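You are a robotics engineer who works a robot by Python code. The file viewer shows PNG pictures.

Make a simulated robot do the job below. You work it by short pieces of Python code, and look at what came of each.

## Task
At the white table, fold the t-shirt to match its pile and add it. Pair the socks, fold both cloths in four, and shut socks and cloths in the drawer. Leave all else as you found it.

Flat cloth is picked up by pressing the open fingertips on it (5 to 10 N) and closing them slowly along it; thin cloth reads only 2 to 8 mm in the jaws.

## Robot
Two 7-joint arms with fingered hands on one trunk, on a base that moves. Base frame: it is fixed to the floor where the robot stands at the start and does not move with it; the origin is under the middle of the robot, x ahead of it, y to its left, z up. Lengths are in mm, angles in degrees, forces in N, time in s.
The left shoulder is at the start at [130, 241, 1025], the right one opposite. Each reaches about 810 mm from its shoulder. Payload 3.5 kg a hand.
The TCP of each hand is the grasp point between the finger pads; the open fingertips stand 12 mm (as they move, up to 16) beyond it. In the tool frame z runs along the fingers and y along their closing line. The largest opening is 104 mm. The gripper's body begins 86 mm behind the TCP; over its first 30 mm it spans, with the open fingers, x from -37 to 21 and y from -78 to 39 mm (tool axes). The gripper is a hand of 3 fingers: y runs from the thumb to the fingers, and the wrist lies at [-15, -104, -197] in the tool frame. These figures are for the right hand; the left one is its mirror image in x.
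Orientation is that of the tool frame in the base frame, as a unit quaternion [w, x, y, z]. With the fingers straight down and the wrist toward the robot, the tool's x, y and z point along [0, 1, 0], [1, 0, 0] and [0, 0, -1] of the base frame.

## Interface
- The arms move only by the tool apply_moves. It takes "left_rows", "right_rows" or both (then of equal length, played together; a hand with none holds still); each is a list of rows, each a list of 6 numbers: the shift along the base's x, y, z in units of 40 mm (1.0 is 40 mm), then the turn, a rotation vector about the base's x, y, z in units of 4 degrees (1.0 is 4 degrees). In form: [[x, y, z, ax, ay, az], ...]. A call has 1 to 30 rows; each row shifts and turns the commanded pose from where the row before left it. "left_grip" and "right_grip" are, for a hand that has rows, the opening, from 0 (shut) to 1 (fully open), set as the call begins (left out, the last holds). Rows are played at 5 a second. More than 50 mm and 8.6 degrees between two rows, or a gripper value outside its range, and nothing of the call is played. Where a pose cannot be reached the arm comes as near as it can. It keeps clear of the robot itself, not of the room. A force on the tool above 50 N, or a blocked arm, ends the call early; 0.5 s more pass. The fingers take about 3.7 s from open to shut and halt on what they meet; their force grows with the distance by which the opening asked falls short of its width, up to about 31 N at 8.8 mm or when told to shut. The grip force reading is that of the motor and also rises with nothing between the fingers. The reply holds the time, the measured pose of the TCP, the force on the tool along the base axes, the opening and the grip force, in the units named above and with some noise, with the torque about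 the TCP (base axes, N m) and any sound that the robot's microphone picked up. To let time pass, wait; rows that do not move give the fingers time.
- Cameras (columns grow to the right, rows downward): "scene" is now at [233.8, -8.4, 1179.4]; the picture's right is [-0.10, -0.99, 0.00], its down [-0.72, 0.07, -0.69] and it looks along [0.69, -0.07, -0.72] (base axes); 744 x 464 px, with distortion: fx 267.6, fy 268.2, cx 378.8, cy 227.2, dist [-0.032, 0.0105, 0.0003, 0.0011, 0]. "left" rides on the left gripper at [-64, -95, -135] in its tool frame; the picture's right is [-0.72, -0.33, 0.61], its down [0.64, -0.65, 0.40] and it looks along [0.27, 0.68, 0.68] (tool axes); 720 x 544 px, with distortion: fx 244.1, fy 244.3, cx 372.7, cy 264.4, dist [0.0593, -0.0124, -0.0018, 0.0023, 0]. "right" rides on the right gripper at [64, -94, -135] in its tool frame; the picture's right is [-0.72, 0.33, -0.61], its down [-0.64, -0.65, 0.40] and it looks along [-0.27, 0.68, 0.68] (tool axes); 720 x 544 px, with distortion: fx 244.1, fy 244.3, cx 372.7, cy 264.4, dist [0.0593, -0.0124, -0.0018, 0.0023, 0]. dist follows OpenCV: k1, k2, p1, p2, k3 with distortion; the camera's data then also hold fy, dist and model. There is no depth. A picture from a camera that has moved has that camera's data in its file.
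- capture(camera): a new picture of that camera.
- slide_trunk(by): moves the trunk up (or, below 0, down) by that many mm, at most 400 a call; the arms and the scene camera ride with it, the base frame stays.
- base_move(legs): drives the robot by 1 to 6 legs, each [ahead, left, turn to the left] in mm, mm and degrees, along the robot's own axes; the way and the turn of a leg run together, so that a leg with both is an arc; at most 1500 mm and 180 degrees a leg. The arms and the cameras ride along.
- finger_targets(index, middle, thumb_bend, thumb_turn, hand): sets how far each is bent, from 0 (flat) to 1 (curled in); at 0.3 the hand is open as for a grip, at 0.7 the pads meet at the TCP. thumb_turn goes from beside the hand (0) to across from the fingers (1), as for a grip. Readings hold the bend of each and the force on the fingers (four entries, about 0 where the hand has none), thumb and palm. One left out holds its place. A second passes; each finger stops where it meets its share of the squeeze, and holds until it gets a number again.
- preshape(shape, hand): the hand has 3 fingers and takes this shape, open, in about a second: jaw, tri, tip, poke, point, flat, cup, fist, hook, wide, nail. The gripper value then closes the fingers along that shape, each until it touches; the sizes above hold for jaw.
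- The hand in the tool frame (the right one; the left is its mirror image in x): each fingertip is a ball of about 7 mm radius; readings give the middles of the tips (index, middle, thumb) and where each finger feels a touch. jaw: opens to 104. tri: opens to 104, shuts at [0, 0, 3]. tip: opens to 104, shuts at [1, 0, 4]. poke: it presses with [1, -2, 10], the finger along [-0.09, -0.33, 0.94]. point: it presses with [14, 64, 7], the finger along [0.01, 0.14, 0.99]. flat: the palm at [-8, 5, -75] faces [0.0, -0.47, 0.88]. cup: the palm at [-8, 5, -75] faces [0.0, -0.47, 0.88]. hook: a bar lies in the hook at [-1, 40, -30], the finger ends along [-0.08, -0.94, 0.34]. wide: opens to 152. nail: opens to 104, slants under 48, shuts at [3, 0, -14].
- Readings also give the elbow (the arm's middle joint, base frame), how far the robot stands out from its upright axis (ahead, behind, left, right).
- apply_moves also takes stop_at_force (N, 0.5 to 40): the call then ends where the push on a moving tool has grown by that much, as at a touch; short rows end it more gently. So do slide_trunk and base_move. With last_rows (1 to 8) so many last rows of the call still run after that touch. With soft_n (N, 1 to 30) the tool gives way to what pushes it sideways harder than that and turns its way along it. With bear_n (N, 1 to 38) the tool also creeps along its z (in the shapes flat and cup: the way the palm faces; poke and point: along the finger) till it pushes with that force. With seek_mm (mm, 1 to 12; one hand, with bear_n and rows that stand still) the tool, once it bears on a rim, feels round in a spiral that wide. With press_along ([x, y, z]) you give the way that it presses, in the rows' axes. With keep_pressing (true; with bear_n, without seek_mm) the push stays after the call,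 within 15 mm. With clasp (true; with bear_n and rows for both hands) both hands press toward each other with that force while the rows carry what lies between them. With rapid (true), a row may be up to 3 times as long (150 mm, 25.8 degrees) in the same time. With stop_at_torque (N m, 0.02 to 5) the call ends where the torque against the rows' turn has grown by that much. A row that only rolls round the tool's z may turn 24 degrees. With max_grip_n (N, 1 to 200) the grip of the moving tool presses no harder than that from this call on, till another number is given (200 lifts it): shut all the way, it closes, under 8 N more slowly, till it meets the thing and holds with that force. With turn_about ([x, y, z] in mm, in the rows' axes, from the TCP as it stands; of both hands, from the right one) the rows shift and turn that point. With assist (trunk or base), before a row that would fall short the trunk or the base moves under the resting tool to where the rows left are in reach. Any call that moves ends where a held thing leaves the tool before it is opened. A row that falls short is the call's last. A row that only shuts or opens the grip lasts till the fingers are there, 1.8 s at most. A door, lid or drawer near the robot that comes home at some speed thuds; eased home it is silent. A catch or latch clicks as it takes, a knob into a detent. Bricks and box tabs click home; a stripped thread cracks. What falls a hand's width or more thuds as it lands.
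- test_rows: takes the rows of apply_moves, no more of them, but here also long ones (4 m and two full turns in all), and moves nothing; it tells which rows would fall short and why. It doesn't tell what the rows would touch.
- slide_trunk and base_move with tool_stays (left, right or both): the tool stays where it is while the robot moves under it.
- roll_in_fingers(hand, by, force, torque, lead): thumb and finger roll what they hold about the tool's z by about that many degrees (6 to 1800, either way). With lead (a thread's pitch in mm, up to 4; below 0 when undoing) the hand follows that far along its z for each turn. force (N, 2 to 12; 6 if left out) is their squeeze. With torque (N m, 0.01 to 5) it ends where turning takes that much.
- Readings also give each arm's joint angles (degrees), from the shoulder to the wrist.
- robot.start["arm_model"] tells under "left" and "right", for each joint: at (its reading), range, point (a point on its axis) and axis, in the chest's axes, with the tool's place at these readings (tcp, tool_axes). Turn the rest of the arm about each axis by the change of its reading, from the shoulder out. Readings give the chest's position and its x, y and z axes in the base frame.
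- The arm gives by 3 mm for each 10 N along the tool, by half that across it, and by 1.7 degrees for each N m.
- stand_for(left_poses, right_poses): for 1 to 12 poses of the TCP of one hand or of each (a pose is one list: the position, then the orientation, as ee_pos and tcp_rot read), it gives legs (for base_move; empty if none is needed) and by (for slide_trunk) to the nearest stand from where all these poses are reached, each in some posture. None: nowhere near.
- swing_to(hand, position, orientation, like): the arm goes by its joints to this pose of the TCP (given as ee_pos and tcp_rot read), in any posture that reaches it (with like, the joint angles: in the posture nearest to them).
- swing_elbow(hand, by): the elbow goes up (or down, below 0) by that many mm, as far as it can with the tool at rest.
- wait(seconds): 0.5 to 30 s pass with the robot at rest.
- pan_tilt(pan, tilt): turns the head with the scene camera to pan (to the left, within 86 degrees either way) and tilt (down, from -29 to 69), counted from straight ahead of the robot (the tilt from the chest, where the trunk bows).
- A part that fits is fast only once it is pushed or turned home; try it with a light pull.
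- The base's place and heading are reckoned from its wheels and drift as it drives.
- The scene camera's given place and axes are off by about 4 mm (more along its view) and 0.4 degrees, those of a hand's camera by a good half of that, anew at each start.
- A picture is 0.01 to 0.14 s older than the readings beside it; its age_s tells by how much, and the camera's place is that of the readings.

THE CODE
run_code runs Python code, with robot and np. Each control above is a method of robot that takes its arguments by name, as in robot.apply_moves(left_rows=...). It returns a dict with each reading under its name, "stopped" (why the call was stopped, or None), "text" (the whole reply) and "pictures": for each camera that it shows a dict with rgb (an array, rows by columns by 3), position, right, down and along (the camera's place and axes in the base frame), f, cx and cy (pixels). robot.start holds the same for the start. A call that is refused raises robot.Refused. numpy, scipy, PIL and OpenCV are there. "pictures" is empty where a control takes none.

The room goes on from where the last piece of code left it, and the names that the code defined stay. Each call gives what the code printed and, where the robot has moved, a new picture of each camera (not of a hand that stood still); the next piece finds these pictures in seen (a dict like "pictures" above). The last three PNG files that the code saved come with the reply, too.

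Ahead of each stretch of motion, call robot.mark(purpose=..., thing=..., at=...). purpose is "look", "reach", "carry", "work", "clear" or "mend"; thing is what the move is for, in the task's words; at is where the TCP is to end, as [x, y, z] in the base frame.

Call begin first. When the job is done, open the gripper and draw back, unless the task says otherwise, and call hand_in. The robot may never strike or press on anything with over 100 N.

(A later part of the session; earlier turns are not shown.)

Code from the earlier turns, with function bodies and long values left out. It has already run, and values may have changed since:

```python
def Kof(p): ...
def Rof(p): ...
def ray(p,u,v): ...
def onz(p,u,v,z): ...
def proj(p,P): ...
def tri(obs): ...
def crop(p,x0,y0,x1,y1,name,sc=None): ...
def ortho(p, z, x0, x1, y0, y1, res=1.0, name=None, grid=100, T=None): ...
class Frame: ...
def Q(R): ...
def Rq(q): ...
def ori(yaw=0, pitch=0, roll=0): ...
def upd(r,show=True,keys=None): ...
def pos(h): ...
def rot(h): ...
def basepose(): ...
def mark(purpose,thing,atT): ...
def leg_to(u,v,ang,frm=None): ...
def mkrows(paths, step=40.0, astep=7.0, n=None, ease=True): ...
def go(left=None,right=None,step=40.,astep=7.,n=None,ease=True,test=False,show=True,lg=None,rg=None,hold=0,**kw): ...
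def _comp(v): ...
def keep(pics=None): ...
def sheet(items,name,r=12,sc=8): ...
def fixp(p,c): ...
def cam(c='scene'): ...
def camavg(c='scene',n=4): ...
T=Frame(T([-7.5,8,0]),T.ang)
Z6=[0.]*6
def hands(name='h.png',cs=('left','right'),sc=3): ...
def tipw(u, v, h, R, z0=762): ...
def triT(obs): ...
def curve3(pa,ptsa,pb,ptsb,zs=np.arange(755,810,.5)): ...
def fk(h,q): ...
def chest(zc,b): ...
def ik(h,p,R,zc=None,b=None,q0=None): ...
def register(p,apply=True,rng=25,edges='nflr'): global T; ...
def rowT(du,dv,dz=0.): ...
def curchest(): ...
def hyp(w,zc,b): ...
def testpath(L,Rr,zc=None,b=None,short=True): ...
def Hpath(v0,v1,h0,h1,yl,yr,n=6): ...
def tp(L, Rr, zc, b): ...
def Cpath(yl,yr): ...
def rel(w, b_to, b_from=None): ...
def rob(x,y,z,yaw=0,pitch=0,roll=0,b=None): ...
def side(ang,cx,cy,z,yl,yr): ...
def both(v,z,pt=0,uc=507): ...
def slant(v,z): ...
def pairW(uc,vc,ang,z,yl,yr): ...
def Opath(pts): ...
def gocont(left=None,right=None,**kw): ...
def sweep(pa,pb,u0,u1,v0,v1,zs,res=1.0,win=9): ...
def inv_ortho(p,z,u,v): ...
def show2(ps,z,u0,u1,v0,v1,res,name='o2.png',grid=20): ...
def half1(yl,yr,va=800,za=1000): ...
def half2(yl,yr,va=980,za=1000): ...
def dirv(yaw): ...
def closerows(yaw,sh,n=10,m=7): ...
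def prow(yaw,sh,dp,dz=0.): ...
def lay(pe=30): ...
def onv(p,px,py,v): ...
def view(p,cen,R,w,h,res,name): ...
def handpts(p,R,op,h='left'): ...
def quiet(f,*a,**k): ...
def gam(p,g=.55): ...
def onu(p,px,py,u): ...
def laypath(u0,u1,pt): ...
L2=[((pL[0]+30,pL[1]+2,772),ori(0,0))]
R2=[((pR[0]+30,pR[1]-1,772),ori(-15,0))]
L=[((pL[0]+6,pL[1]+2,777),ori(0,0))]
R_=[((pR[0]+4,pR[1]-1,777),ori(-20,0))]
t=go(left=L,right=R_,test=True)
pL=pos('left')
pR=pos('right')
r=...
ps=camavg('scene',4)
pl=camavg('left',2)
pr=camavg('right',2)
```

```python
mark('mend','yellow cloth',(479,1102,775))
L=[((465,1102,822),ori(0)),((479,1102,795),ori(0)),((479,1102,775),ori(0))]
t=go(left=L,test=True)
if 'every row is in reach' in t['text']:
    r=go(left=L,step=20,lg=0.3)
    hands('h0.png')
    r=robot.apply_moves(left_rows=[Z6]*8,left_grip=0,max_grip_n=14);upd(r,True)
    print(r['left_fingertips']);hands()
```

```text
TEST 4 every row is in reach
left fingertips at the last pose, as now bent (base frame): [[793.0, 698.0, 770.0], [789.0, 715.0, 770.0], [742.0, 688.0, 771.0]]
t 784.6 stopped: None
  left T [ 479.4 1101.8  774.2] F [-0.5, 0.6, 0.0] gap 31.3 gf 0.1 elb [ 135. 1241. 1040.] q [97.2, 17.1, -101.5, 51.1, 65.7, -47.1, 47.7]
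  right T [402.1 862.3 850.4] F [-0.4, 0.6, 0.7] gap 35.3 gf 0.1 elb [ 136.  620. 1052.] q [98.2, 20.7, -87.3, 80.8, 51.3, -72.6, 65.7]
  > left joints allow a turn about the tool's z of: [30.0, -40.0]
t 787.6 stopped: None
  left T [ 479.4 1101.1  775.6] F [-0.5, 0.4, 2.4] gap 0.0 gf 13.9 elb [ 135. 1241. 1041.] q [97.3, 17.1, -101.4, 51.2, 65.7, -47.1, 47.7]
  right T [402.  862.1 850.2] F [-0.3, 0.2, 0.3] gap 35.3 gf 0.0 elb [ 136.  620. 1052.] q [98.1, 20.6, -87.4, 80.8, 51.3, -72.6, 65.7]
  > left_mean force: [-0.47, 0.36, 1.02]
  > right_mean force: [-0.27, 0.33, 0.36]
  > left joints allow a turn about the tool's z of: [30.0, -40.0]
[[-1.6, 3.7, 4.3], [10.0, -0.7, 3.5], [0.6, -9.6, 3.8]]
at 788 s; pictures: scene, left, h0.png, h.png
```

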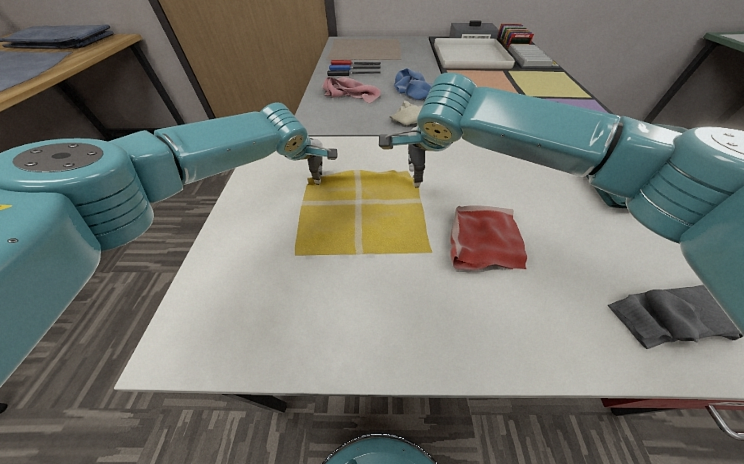

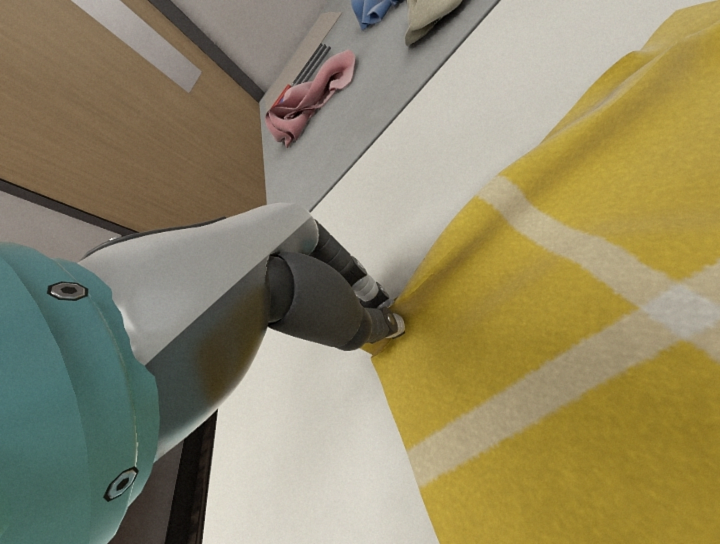

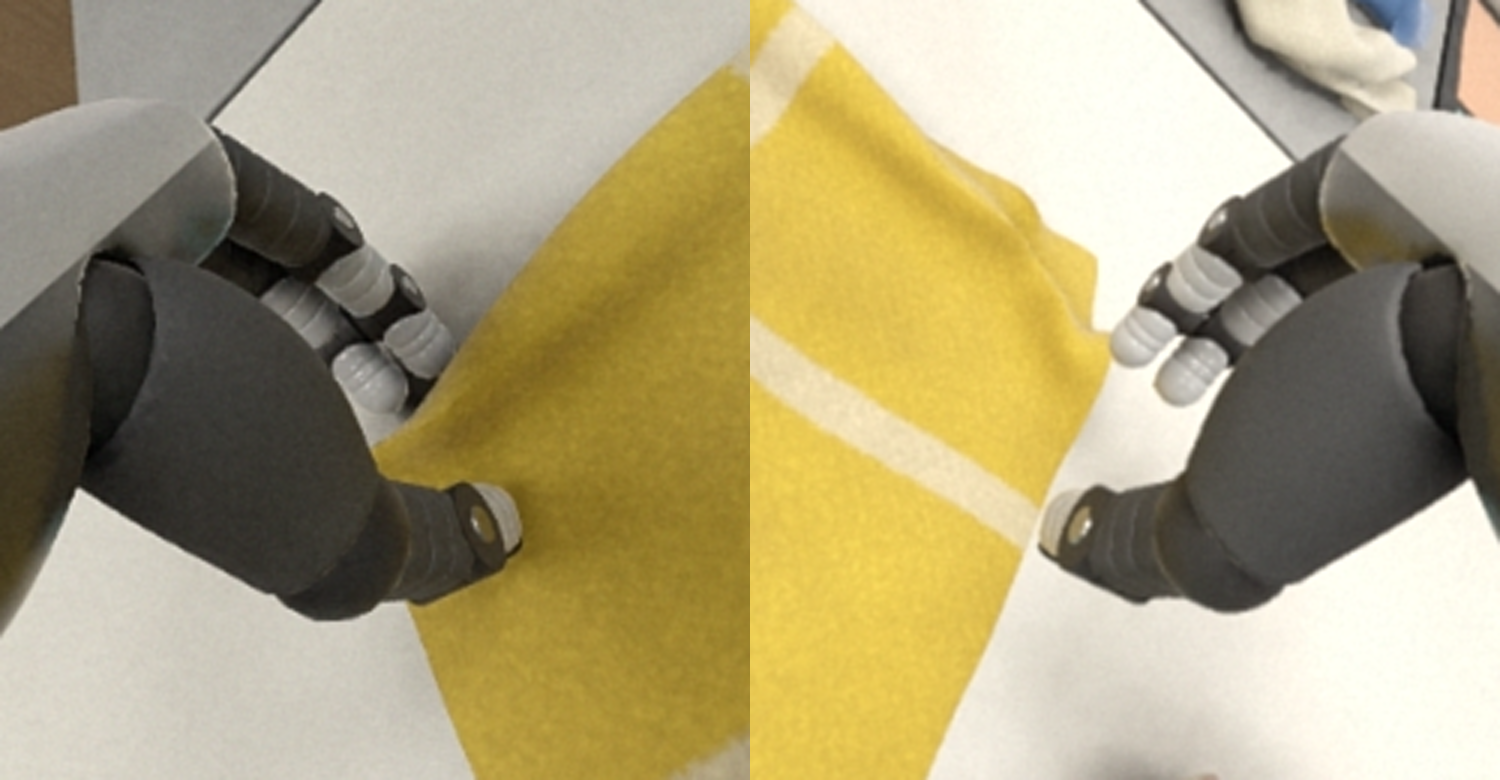

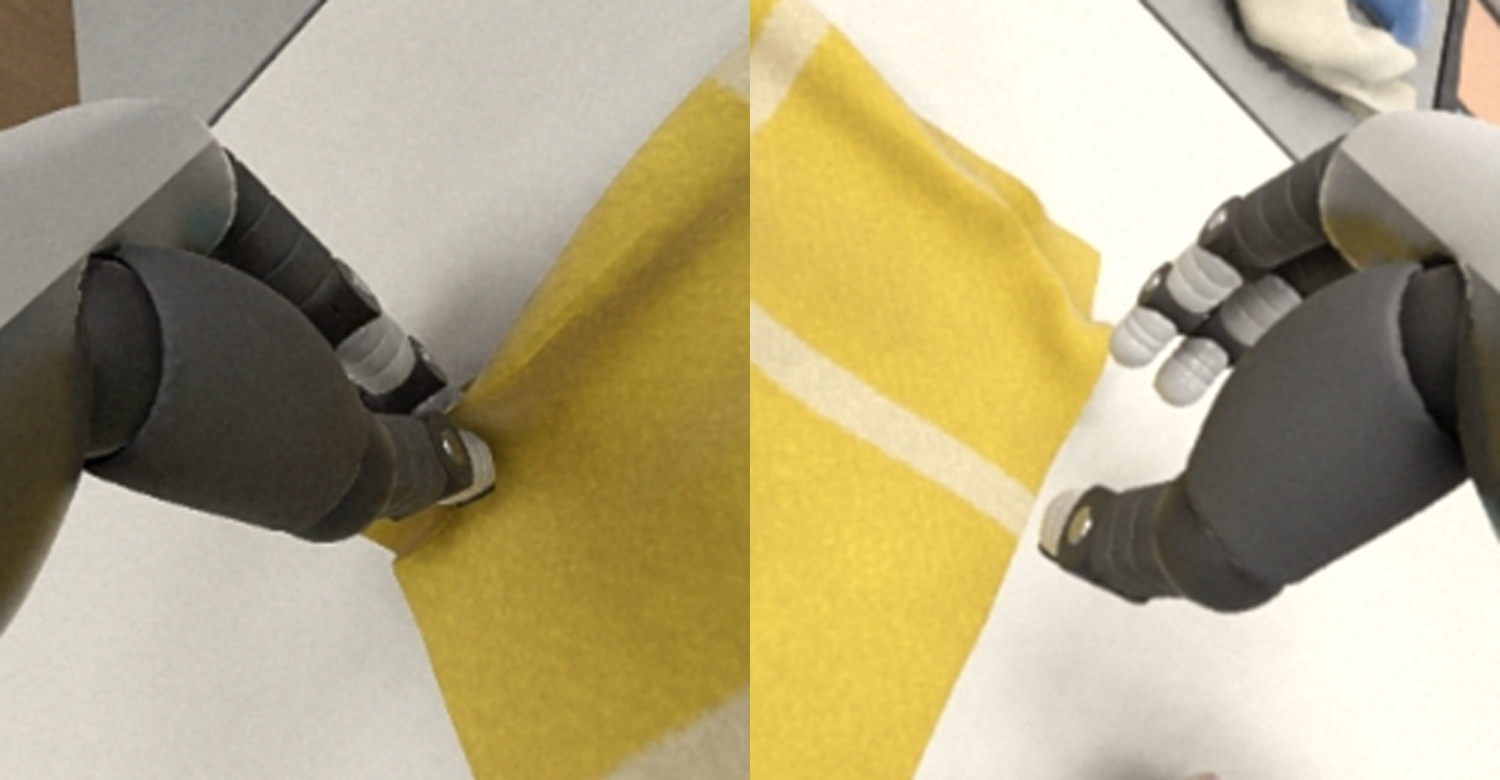

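```python
L=[((470,1101,802),ori(0,5)),((437,1099,828),ori(0,15)),((395,1096,820),ori(0,20))]
r=go(left=L,step=16)
print(r['left_fingertips'])
ps=camavg('scene',3);pl=cam('left');pr=cam('right')
crop(ps,270,150,450,280,'b.png');crop(pl,280,150,600,450,'a.png');crop(pr,0,20,400,380,'c.png')
```

```text
t 790.1 stopped: None
  left T [ 395.  1097.1  819.4] F [0.1, 1.6, 0.0] gap 0.0 gf 13.8 elb [  93. 1345. 1047.] q [97.9, 38.3, -103.2, 102.4, 20.7, -61.0, 90.5]
  right T [402.2 862.1 850.3] F [-0.1, -0.3, -0.2] gap 35.3 gf 0.1 elb [ 136.  620. 1052.] q [98.2, 20.7, -87.3, 80.8, 51.3, -72.6, 65.7]
  > left joints allow a turn about the tool's z of: [60.0, -140.0]
[[-1.6, 3.7, 4.3], [10.1, -1.0, 3.9], [-1.4, -8.7, 4.0]]
at 790 s; pictures: scene, left, b.png, a.png, c.png
```

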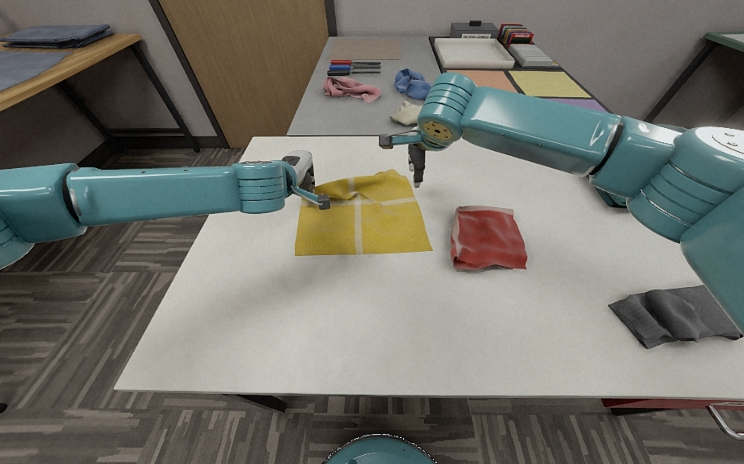

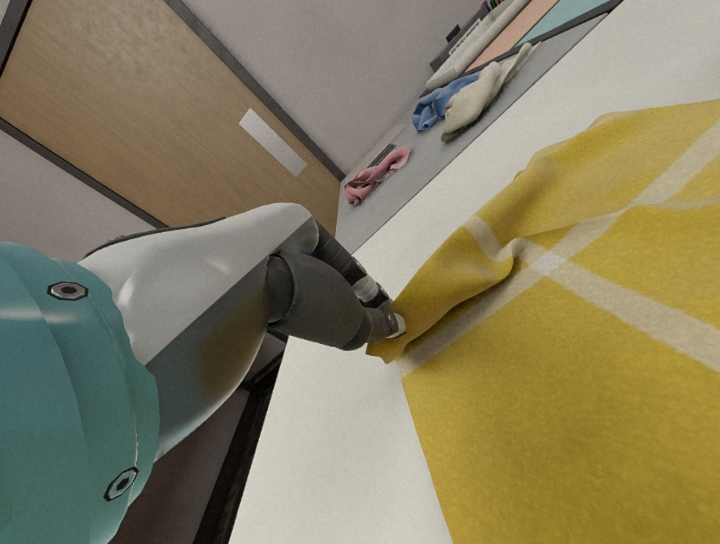

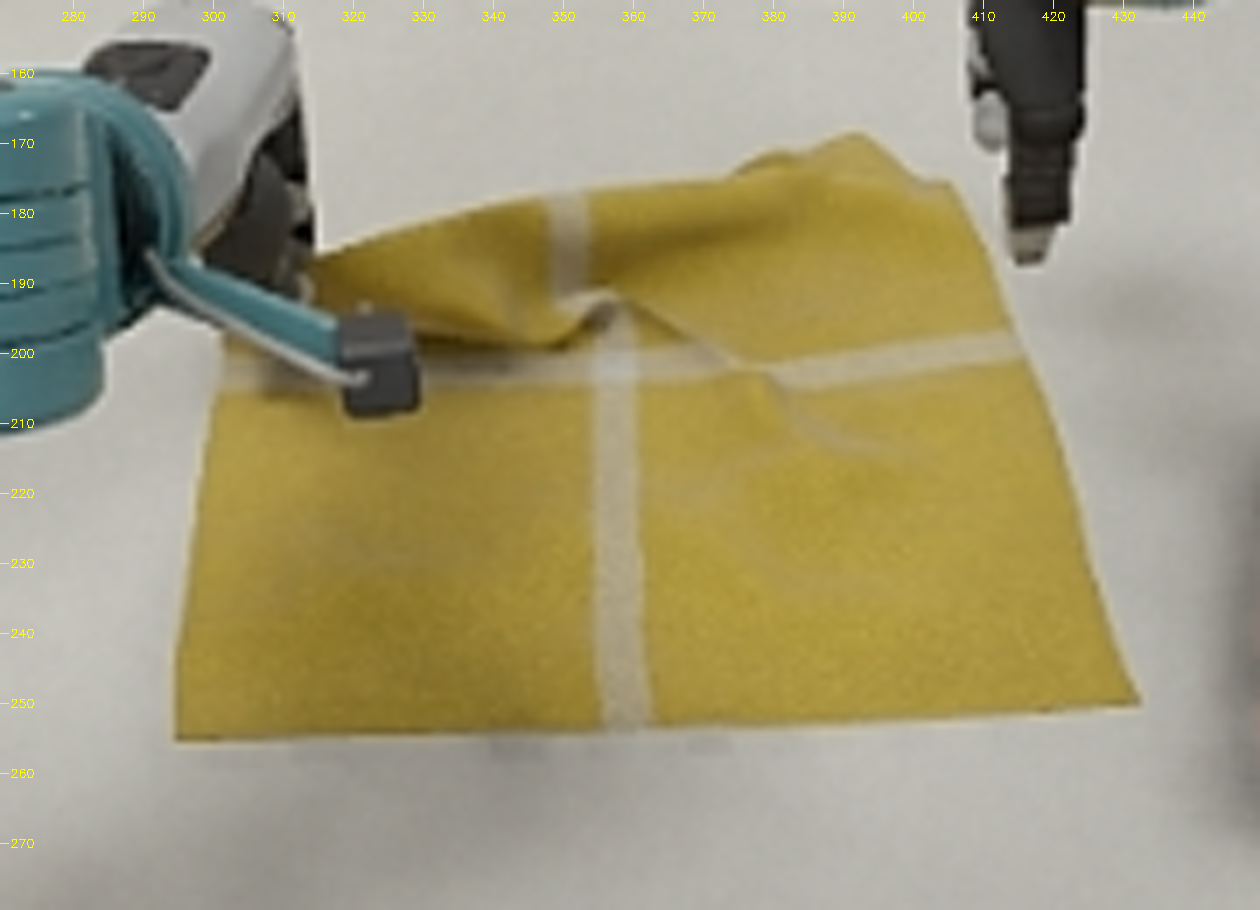

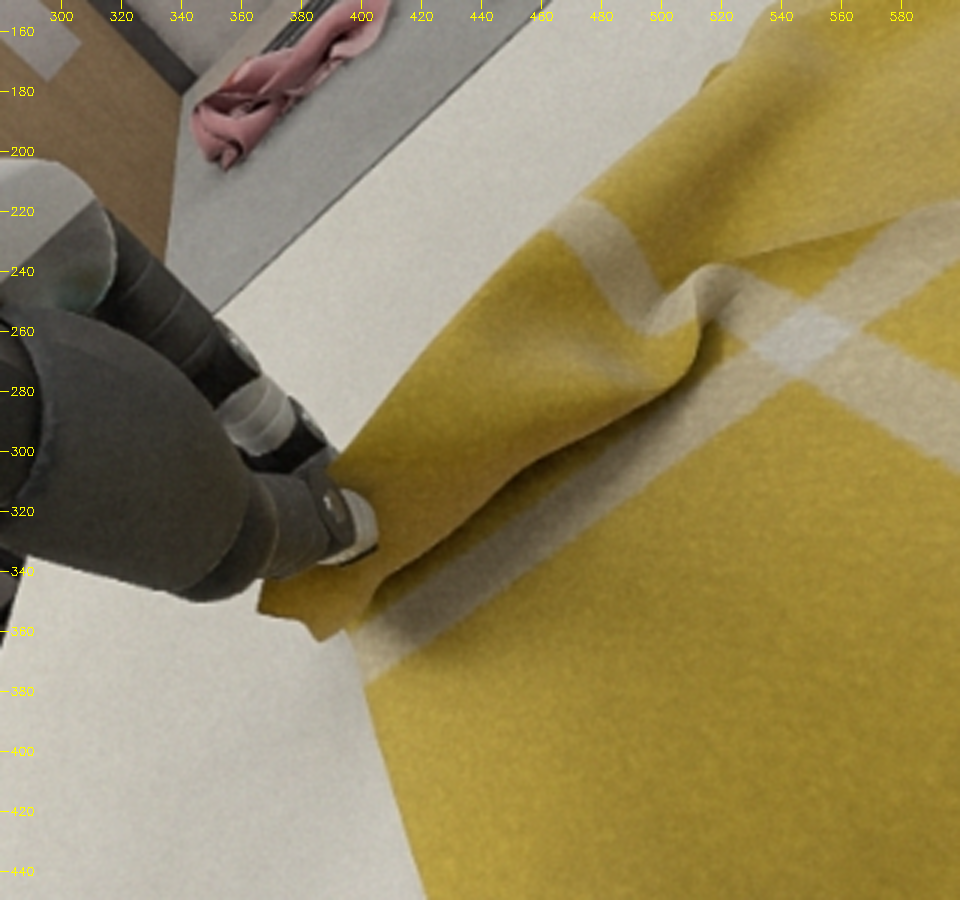

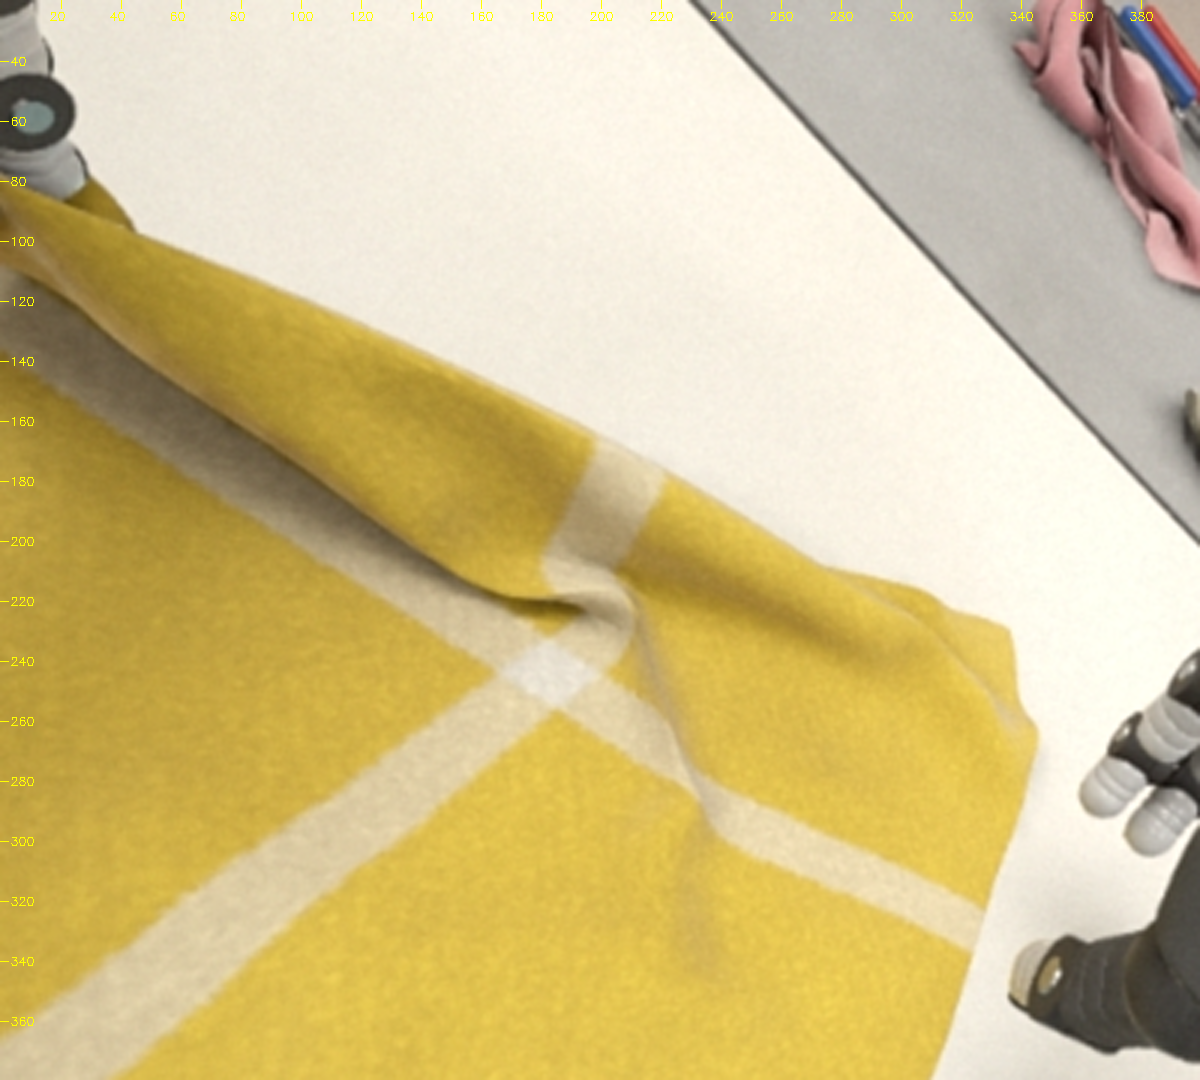

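```python
for P_,o in (((490,920,900),ori(5,-10)),((480,920,900),ori(10,-8)),((470,915,900),ori(10,-5))):
    t=go(right=[(P_,o)],test=True)
    if 'every row is in reach' in t['text']:
        mark('look','yellow cloth',P_)
        r=go(right=[(P_,o)],step=25);break
pr=camavg('right',2);print(T.inv(pr['position']))
show2([pr],770,340,580,800,1180,0.35,'a.png',grid=20)
```

```text
TEST 4 right hand would fall short: row 4 (row 4: the arm is stretched; short by 22.0 mm and 2.0 degrees; the last pose is in reach with the trunk moved by -150.0 mm; with assist the robot looks for a place from which the rows are in reach)
right fingertips at the last pose, as now bent (base frame): [[852.0, 542.0, 892.0], [858.0, 526.0, 892.0], [808.0, 517.0, 901.0]]
TEST 4 right hand would fall short: row 4 (row 4: the arm is stretched; short by 12.0 mm and 1.0 degrees; the last pose is in reach with the trunk moved by -50.0 mm; with assist the robot looks for a place from which the rows are in reach)
right fingertips at the last pose, as now bent (base frame): [[841.0, 540.0, 893.0], [849.0, 525.0, 893.0], [799.0, 512.0, 901.0]]
TEST 3 every row is in reach
right fingertips at the last pose, as now bent (base frame): [[833.0, 533.0, 894.0], [841.0, 518.0, 894.0], [791.0, 504.0, 899.0]]
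t 791.6 stopped: None
  left T [ 395.2 1096.6  819.3] F [0.3, 0.7, -0.6] gap 0.0 gf 14.0 elb [  93. 1345. 1047.] q [97.9, 38.2, -103.2, 102.3, 20.8, -60.9, 90.4]
  right T [469.9 915.7 900.2] F [-0.3, 0.2, -0.5] gap 35.3 gf 0.1 elb [ 144.  747. 1085.] q [103.8, -3.8, -79.6, 31.5, 66.8, -66.2, 27.8]
  > right joints allow a turn about the tool's z of: [20.0, -20.0]
[ 375.81165568  962.88809574 1045.31483833]
at 792 s; pictures: scene, right, a.png
```

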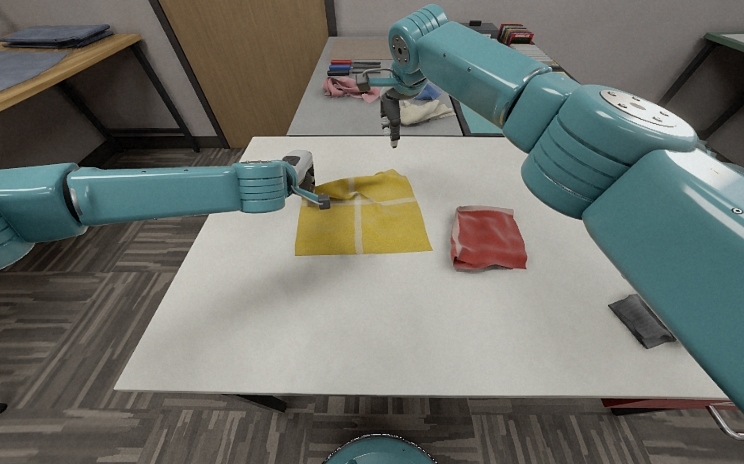

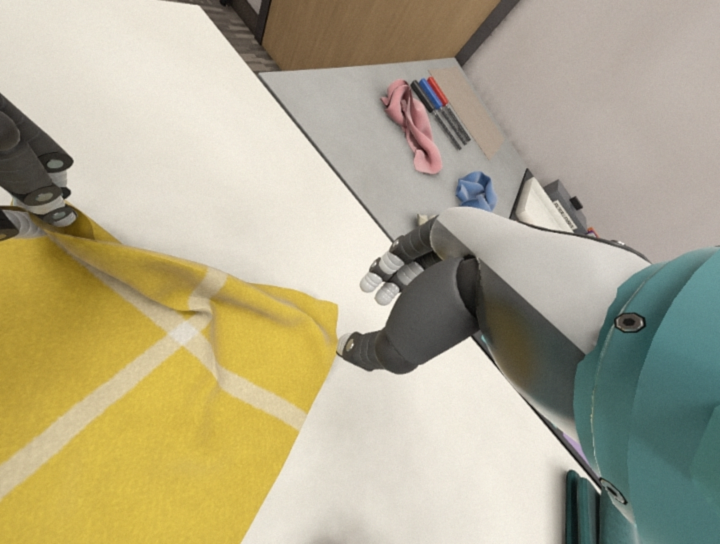

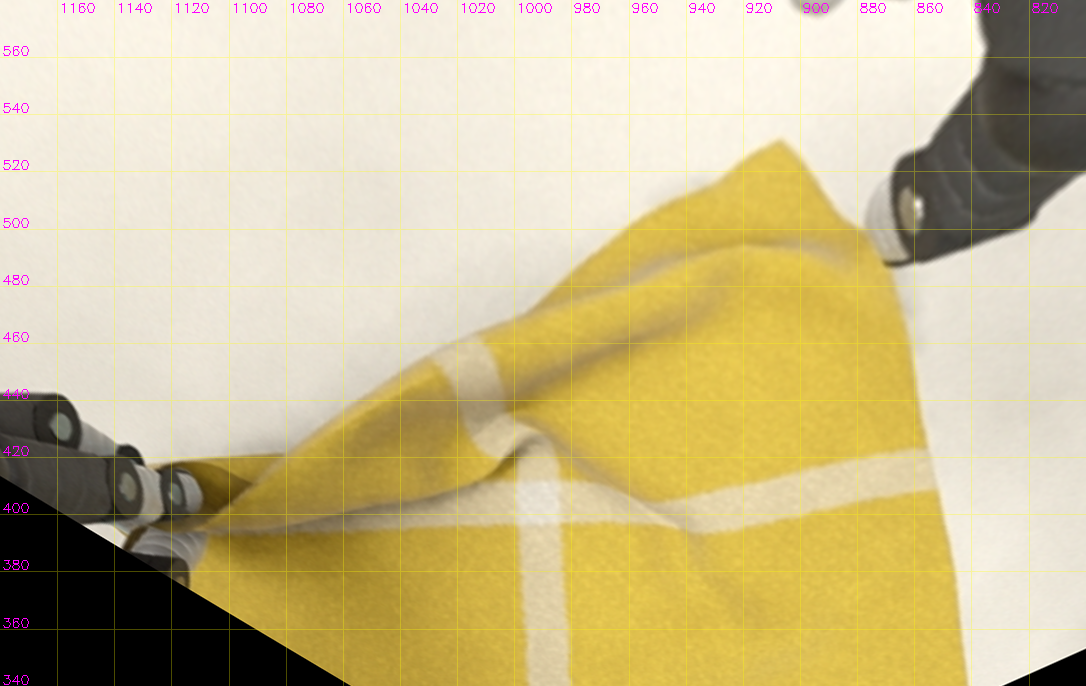

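```python
crop(pr,0,150,260,350,'a.png')
pl=camavg('left',2);crop(pl,330,250,470,400,'b.png')
```

```text
at 792 s; pictures: a.png, b.png
```

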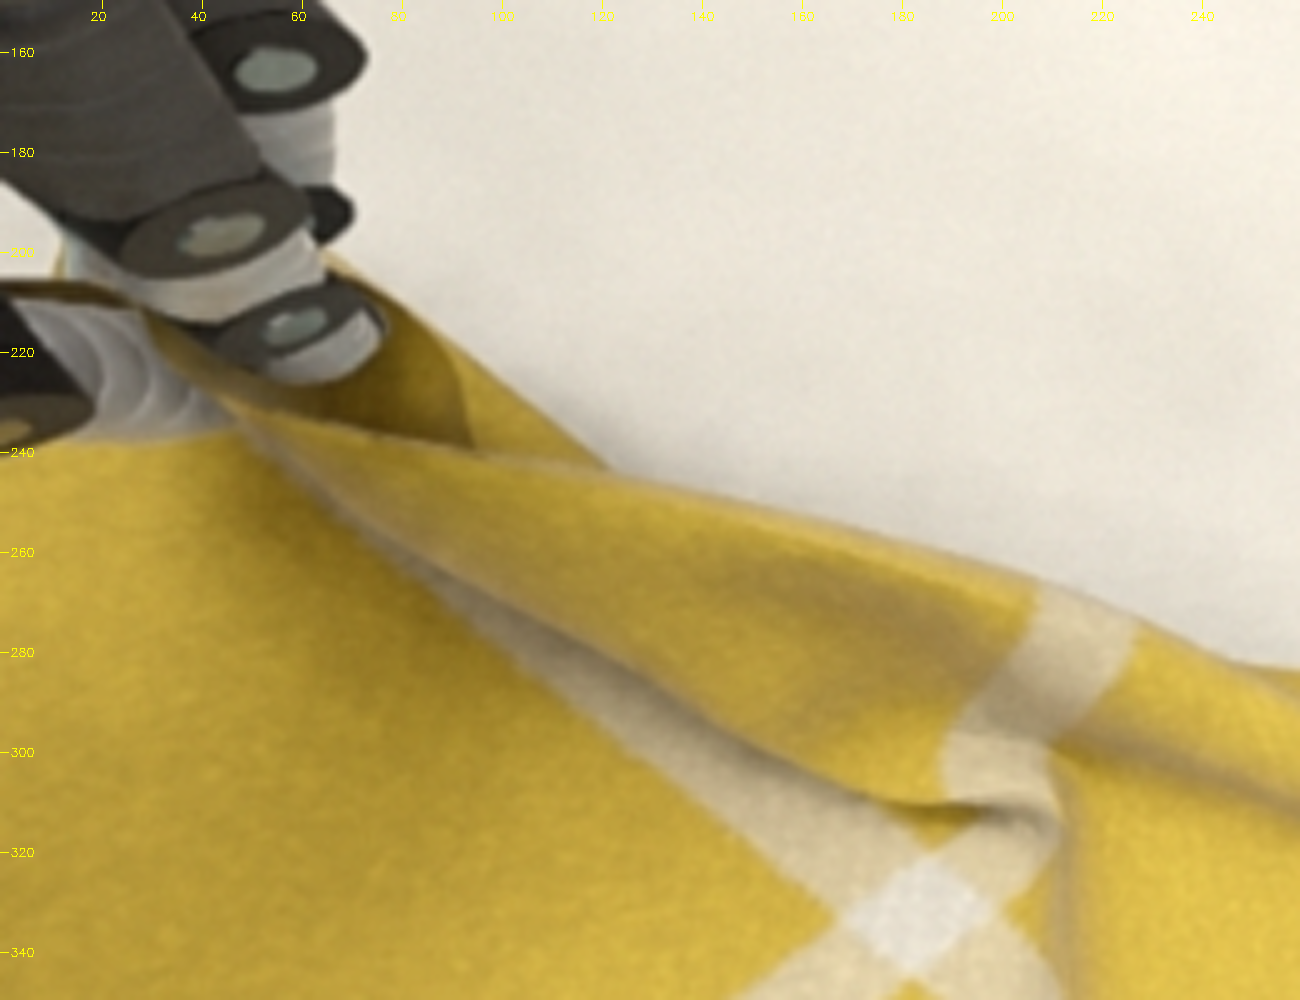

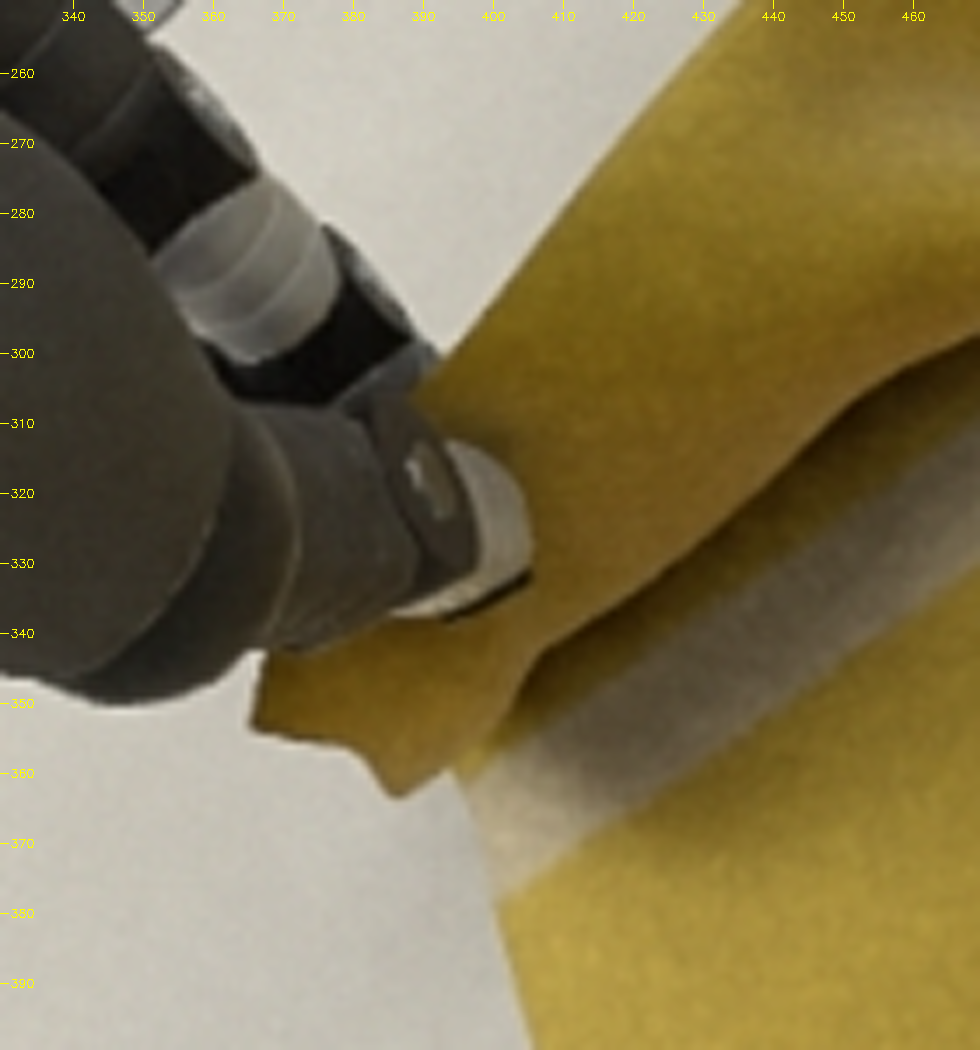

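```python
mark('mend','yellow cloth',(478,1103,779))
L=[((380,1097,798),ori(0,30)),((392,1098,786),ori(0,35)),((425,1100,781),ori(0,35))]
r=go(left=L,step=12)
print(r['left_fingertips'])
pr=camavg('right',2)
show2([pr],770,340,580,800,1180,0.35,'a.png',grid=20);crop(pr,0,100,360,420,'b.png')
```

```text
t 793.7 stopped: None
  left T [ 425.  1100.6  780.8] F [-0.2, 1.1, -0.5] gap 0.0 gf 14.5 elb [  91. 1329. 1000.] q [87.7, 34.9, -105.7, 94.0, -8.4, -59.8, 107.1]
  right T [470.1 915.4 899.8] F [-0.2, -0.4, 0.2] gap 35.3 gf 0.1 elb [ 144.  747. 1085.] q [103.6, -3.8, -79.5, 31.4, 66.9, -65.9, 27.2]
  > left joints allow a turn about the tool's z of: [340.0, -160.0]
[[-9.1, 3.3, 4.0], [9.5, -1.5, 4.1], [-2.7, -9.0, 3.0]]
at 794 s; pictures: scene, left, a.png, b.png
```

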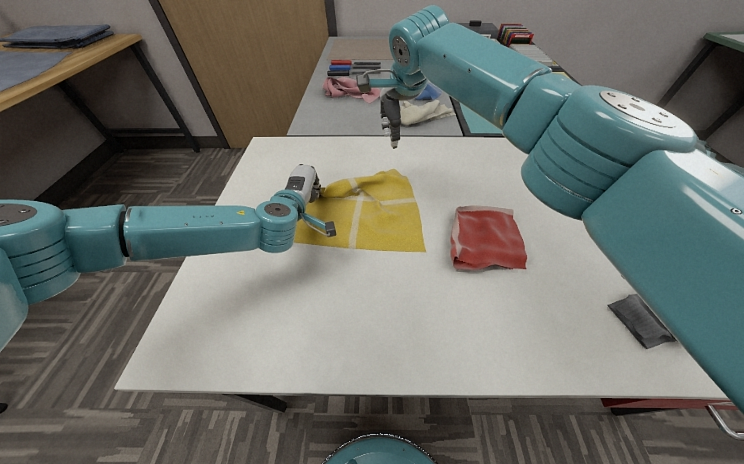

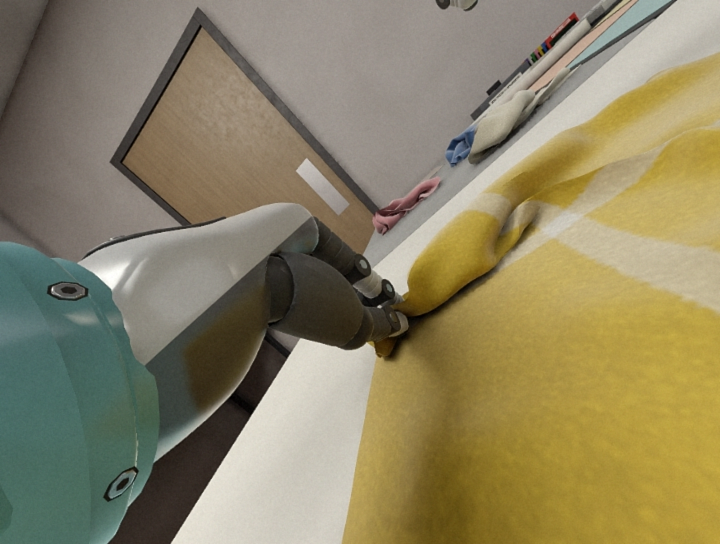

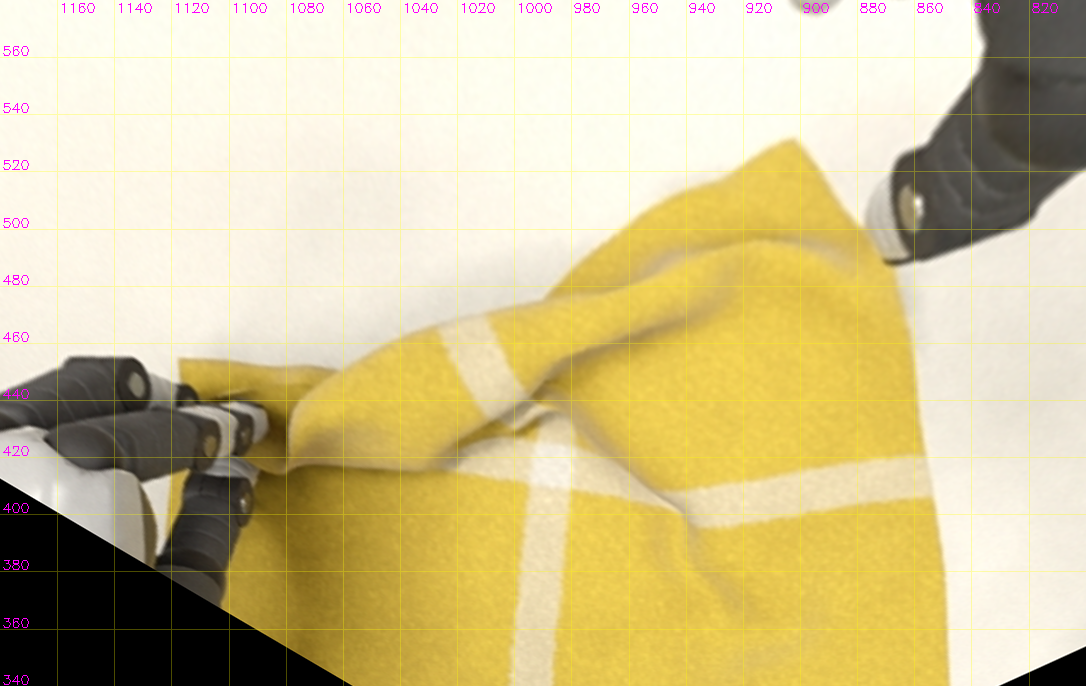

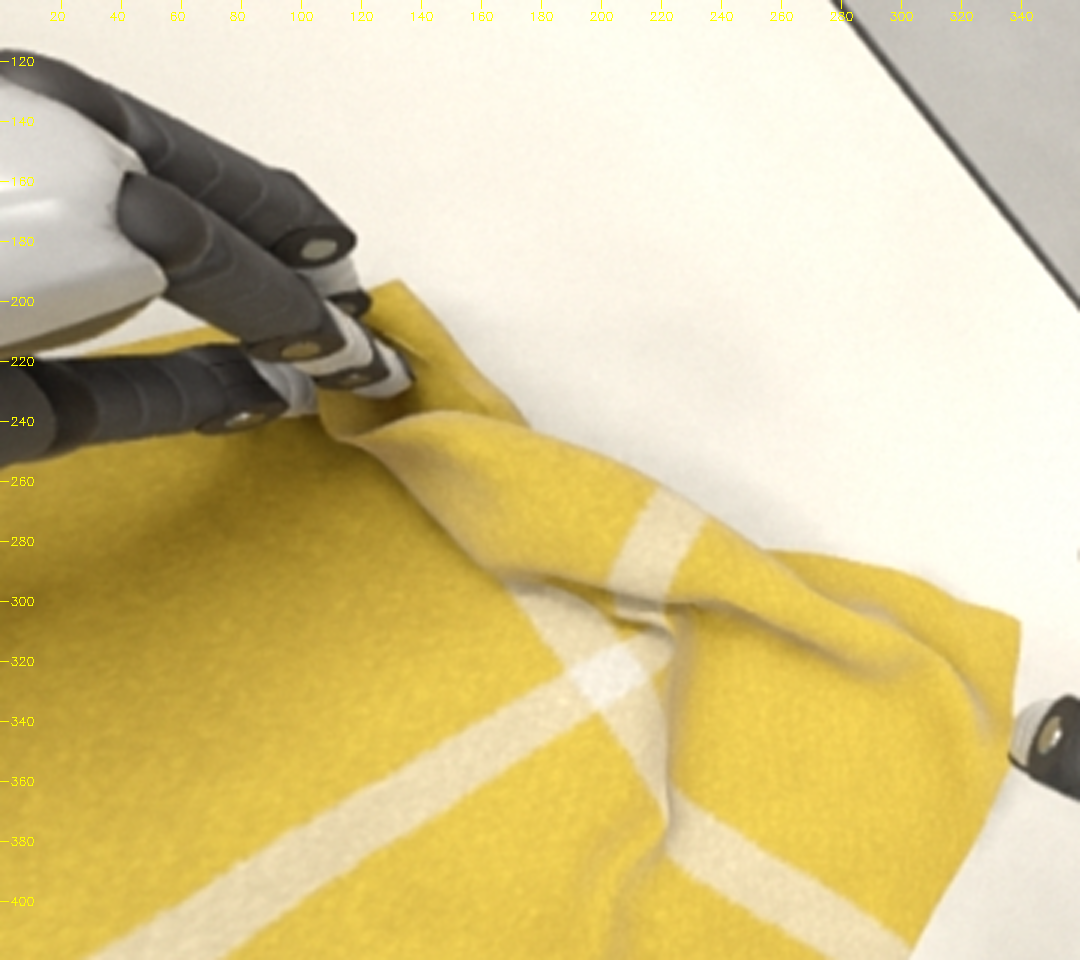

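```python
mark('clear','yellow cloth',(420,1130,850))
go(left=[((425,1100,784),ori(0,18))],show=False)
r=robot.apply_moves(left_rows=[Z6]*3,left_grip=0.22);upd(r,False)
r=gocont(left=[((427,1100,815),ori(0,15)),((435,1135,860),ori(-30,0))],step=20)
ps=camavg('scene',3);pl=camavg('left',2);pr=camavg('right',2)
show2([pl,pr],770,340,560,880,1180,0.4,'a.png',grid=20);crop(ps,280,150,450,270,'b.png')
```

```text
t 798.4 stopped: None
  left T [ 434.9 1135.1  859.9] F [-0.6, -0.7, -0.4] gap 23.8 gf 0.1 elb [ 105. 1325. 1097.] q [108.8, 33.9, -104.0, 68.1, 95.8, -44.4, 3.3]
  right T [470.1 915.4 899.8] F [-0.1, -0.5, -0.1] gap 35.3 gf 0.0 elb [ 143.  748. 1085.] q [103.6, -3.9, -79.5, 31.2, 66.9, -65.8, 27.1]
  > left joints allow a turn about the tool's z of: [40.0, -110.0]
at 798 s; pictures: scene, left, a.png, b.png
```

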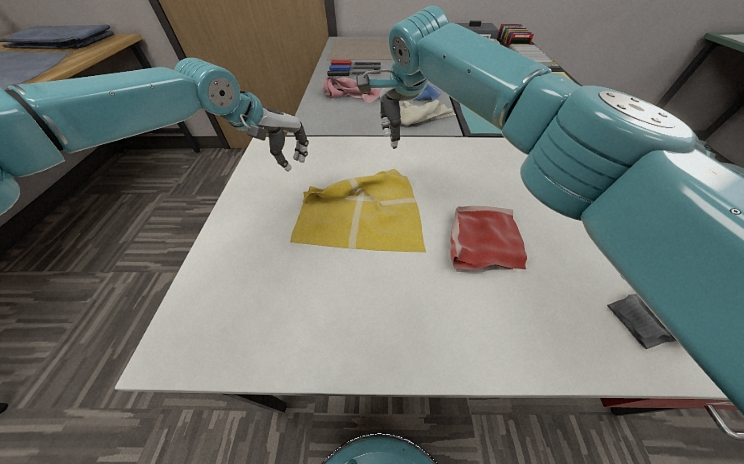

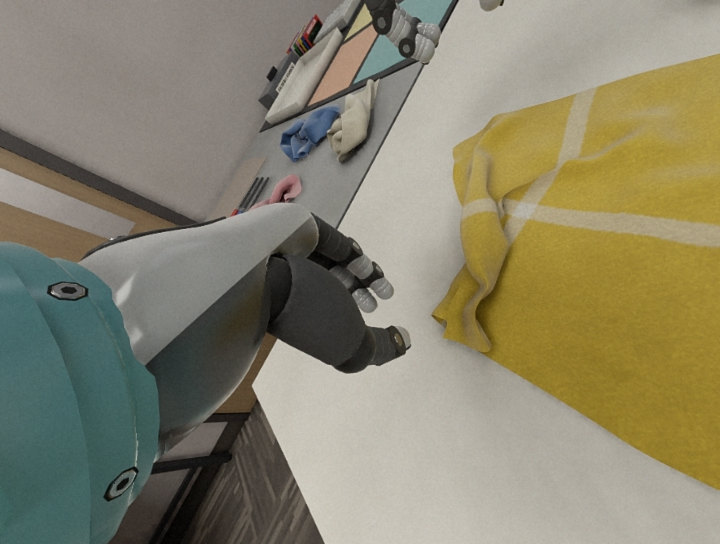

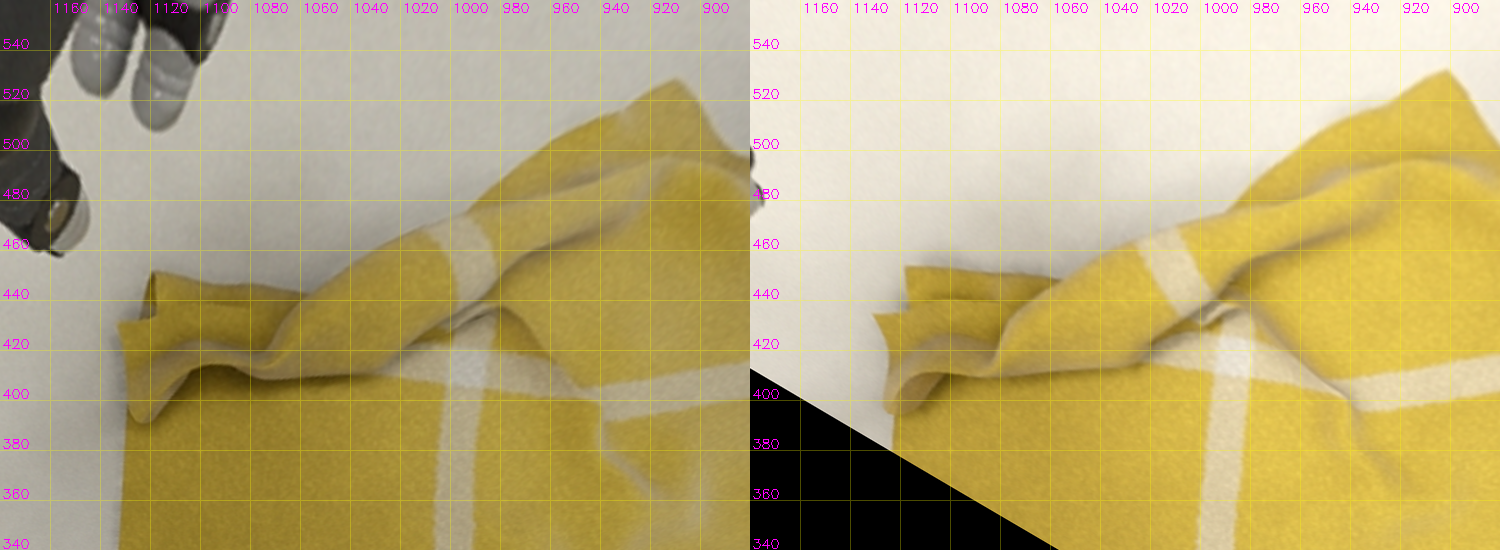

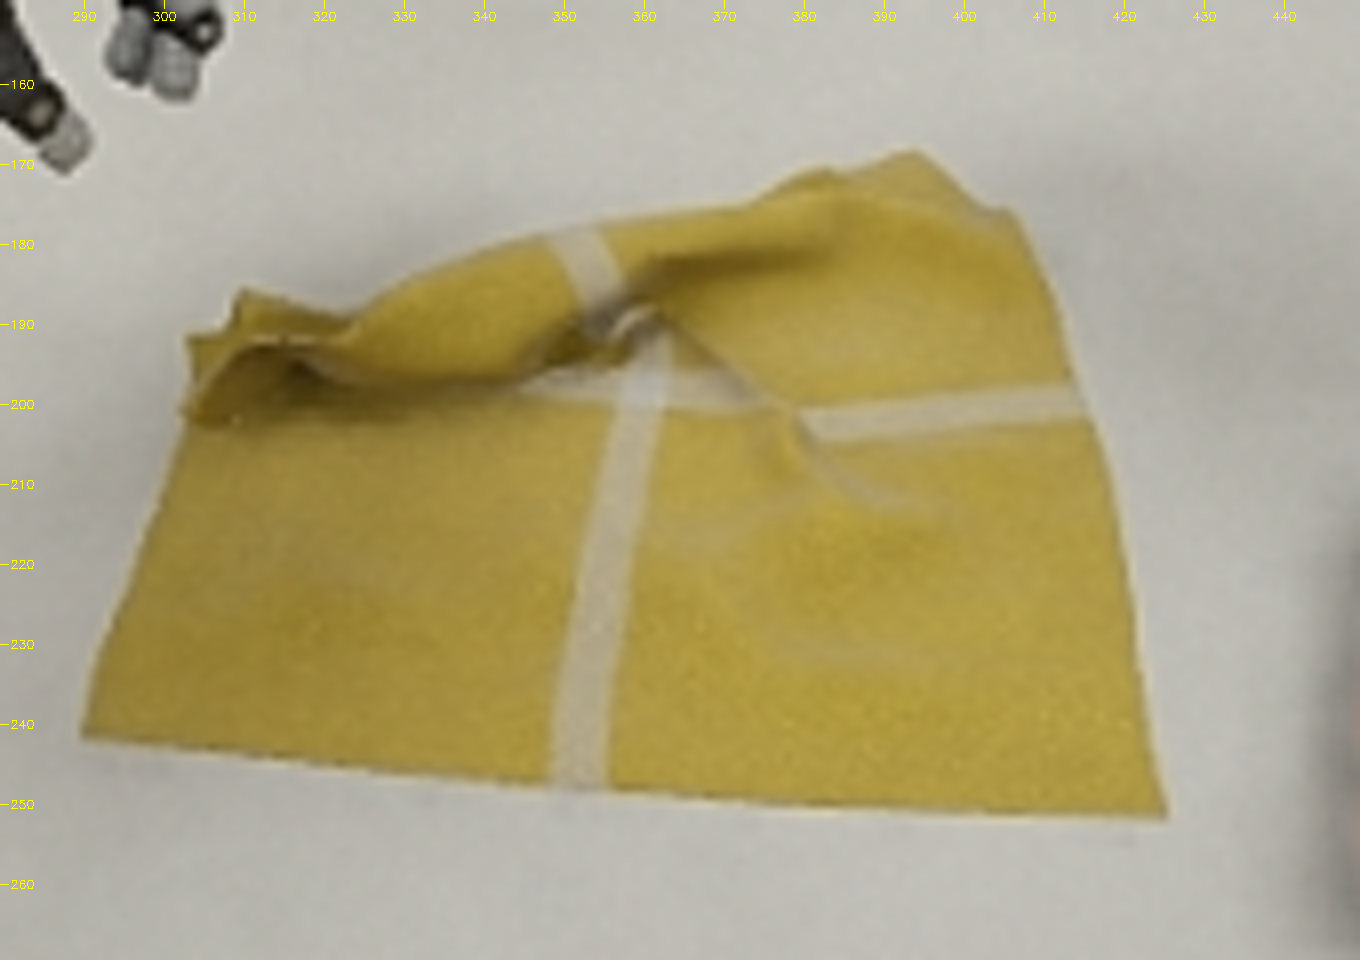

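```python
L=[((415,1130,830),ori(-45,0)),((410,1127,800),ori(-45,0)),((410,1127,790),ori(-45,0))]
R_=[((380,985,860),ori(40,0)),((312,1050,800),ori(58,0)),((310,1054,779),ori(60,0))]
t=go(left=L,right=R_,test=True)
t2=go(left=L+[((448,1137,771),ori(-45))],right=R_+[((205,1046,771),ori(60))],test=True)
if 'every row is in reach' in t['text'] and 'every row is in reach' in t2['text']:
    mark('mend','yellow cloth',(410,1127,780))
    r=go(left=L,right=R_,step=25,lg=0.3,rg=0.3)
    hands()
    pl=camavg('left',2);pr=camavg('right',2);crop(pr,100,100,480,400,'b.png')
```

```text
TEST 10 every row is in reach
left fingertips at the last pose, as now bent (base frame): [[708.0, 686.0, 786.0], [716.0, 701.0, 786.0], [676.0, 709.0, 787.0]]
right fingertips at the last pose, as now bent (base frame): [[620.0, 626.0, 775.0], [637.0, 622.0, 775.0], [614.0, 575.0, 776.0]]
TEST 13 every row is in reach
left fingertips at the last pose, as now bent (base frame): [[741.0, 707.0, 767.0], [749.0, 722.0, 767.0], [710.0, 730.0, 768.0]]
right fingertips at the last pose, as now bent (base frame): [[522.0, 587.0, 767.0], [538.0, 584.0, 767.0], [516.0, 536.0, 768.0]]
t 801.5 stopped: None
  left T [ 410.2 1127.   790.4] F [-0.6, -1.2, -0.5] gap 31.3 gf 0.0 elb [ 102. 1330. 1053.] q [98.9, 35.2, -100.1, 67.4, 102.9, -40.5, -19.2]
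  right T [ 309.6 1053.7  779.2] F [1.0, -1.3, -0.3] gap 32.8 gf 0.0 elb [ 136.  712. 1000.] q [88.0, 3.1, -86.5, 69.8, 68.1, -50.4, 9.4]
  > left joints allow a turn about the tool's z of: [30.0, -10.0]
  > right joints allow a turn about the tool's z of: [90.0, -40.0]
at 802 s; pictures: scene, right, left, h.png, b.png
```

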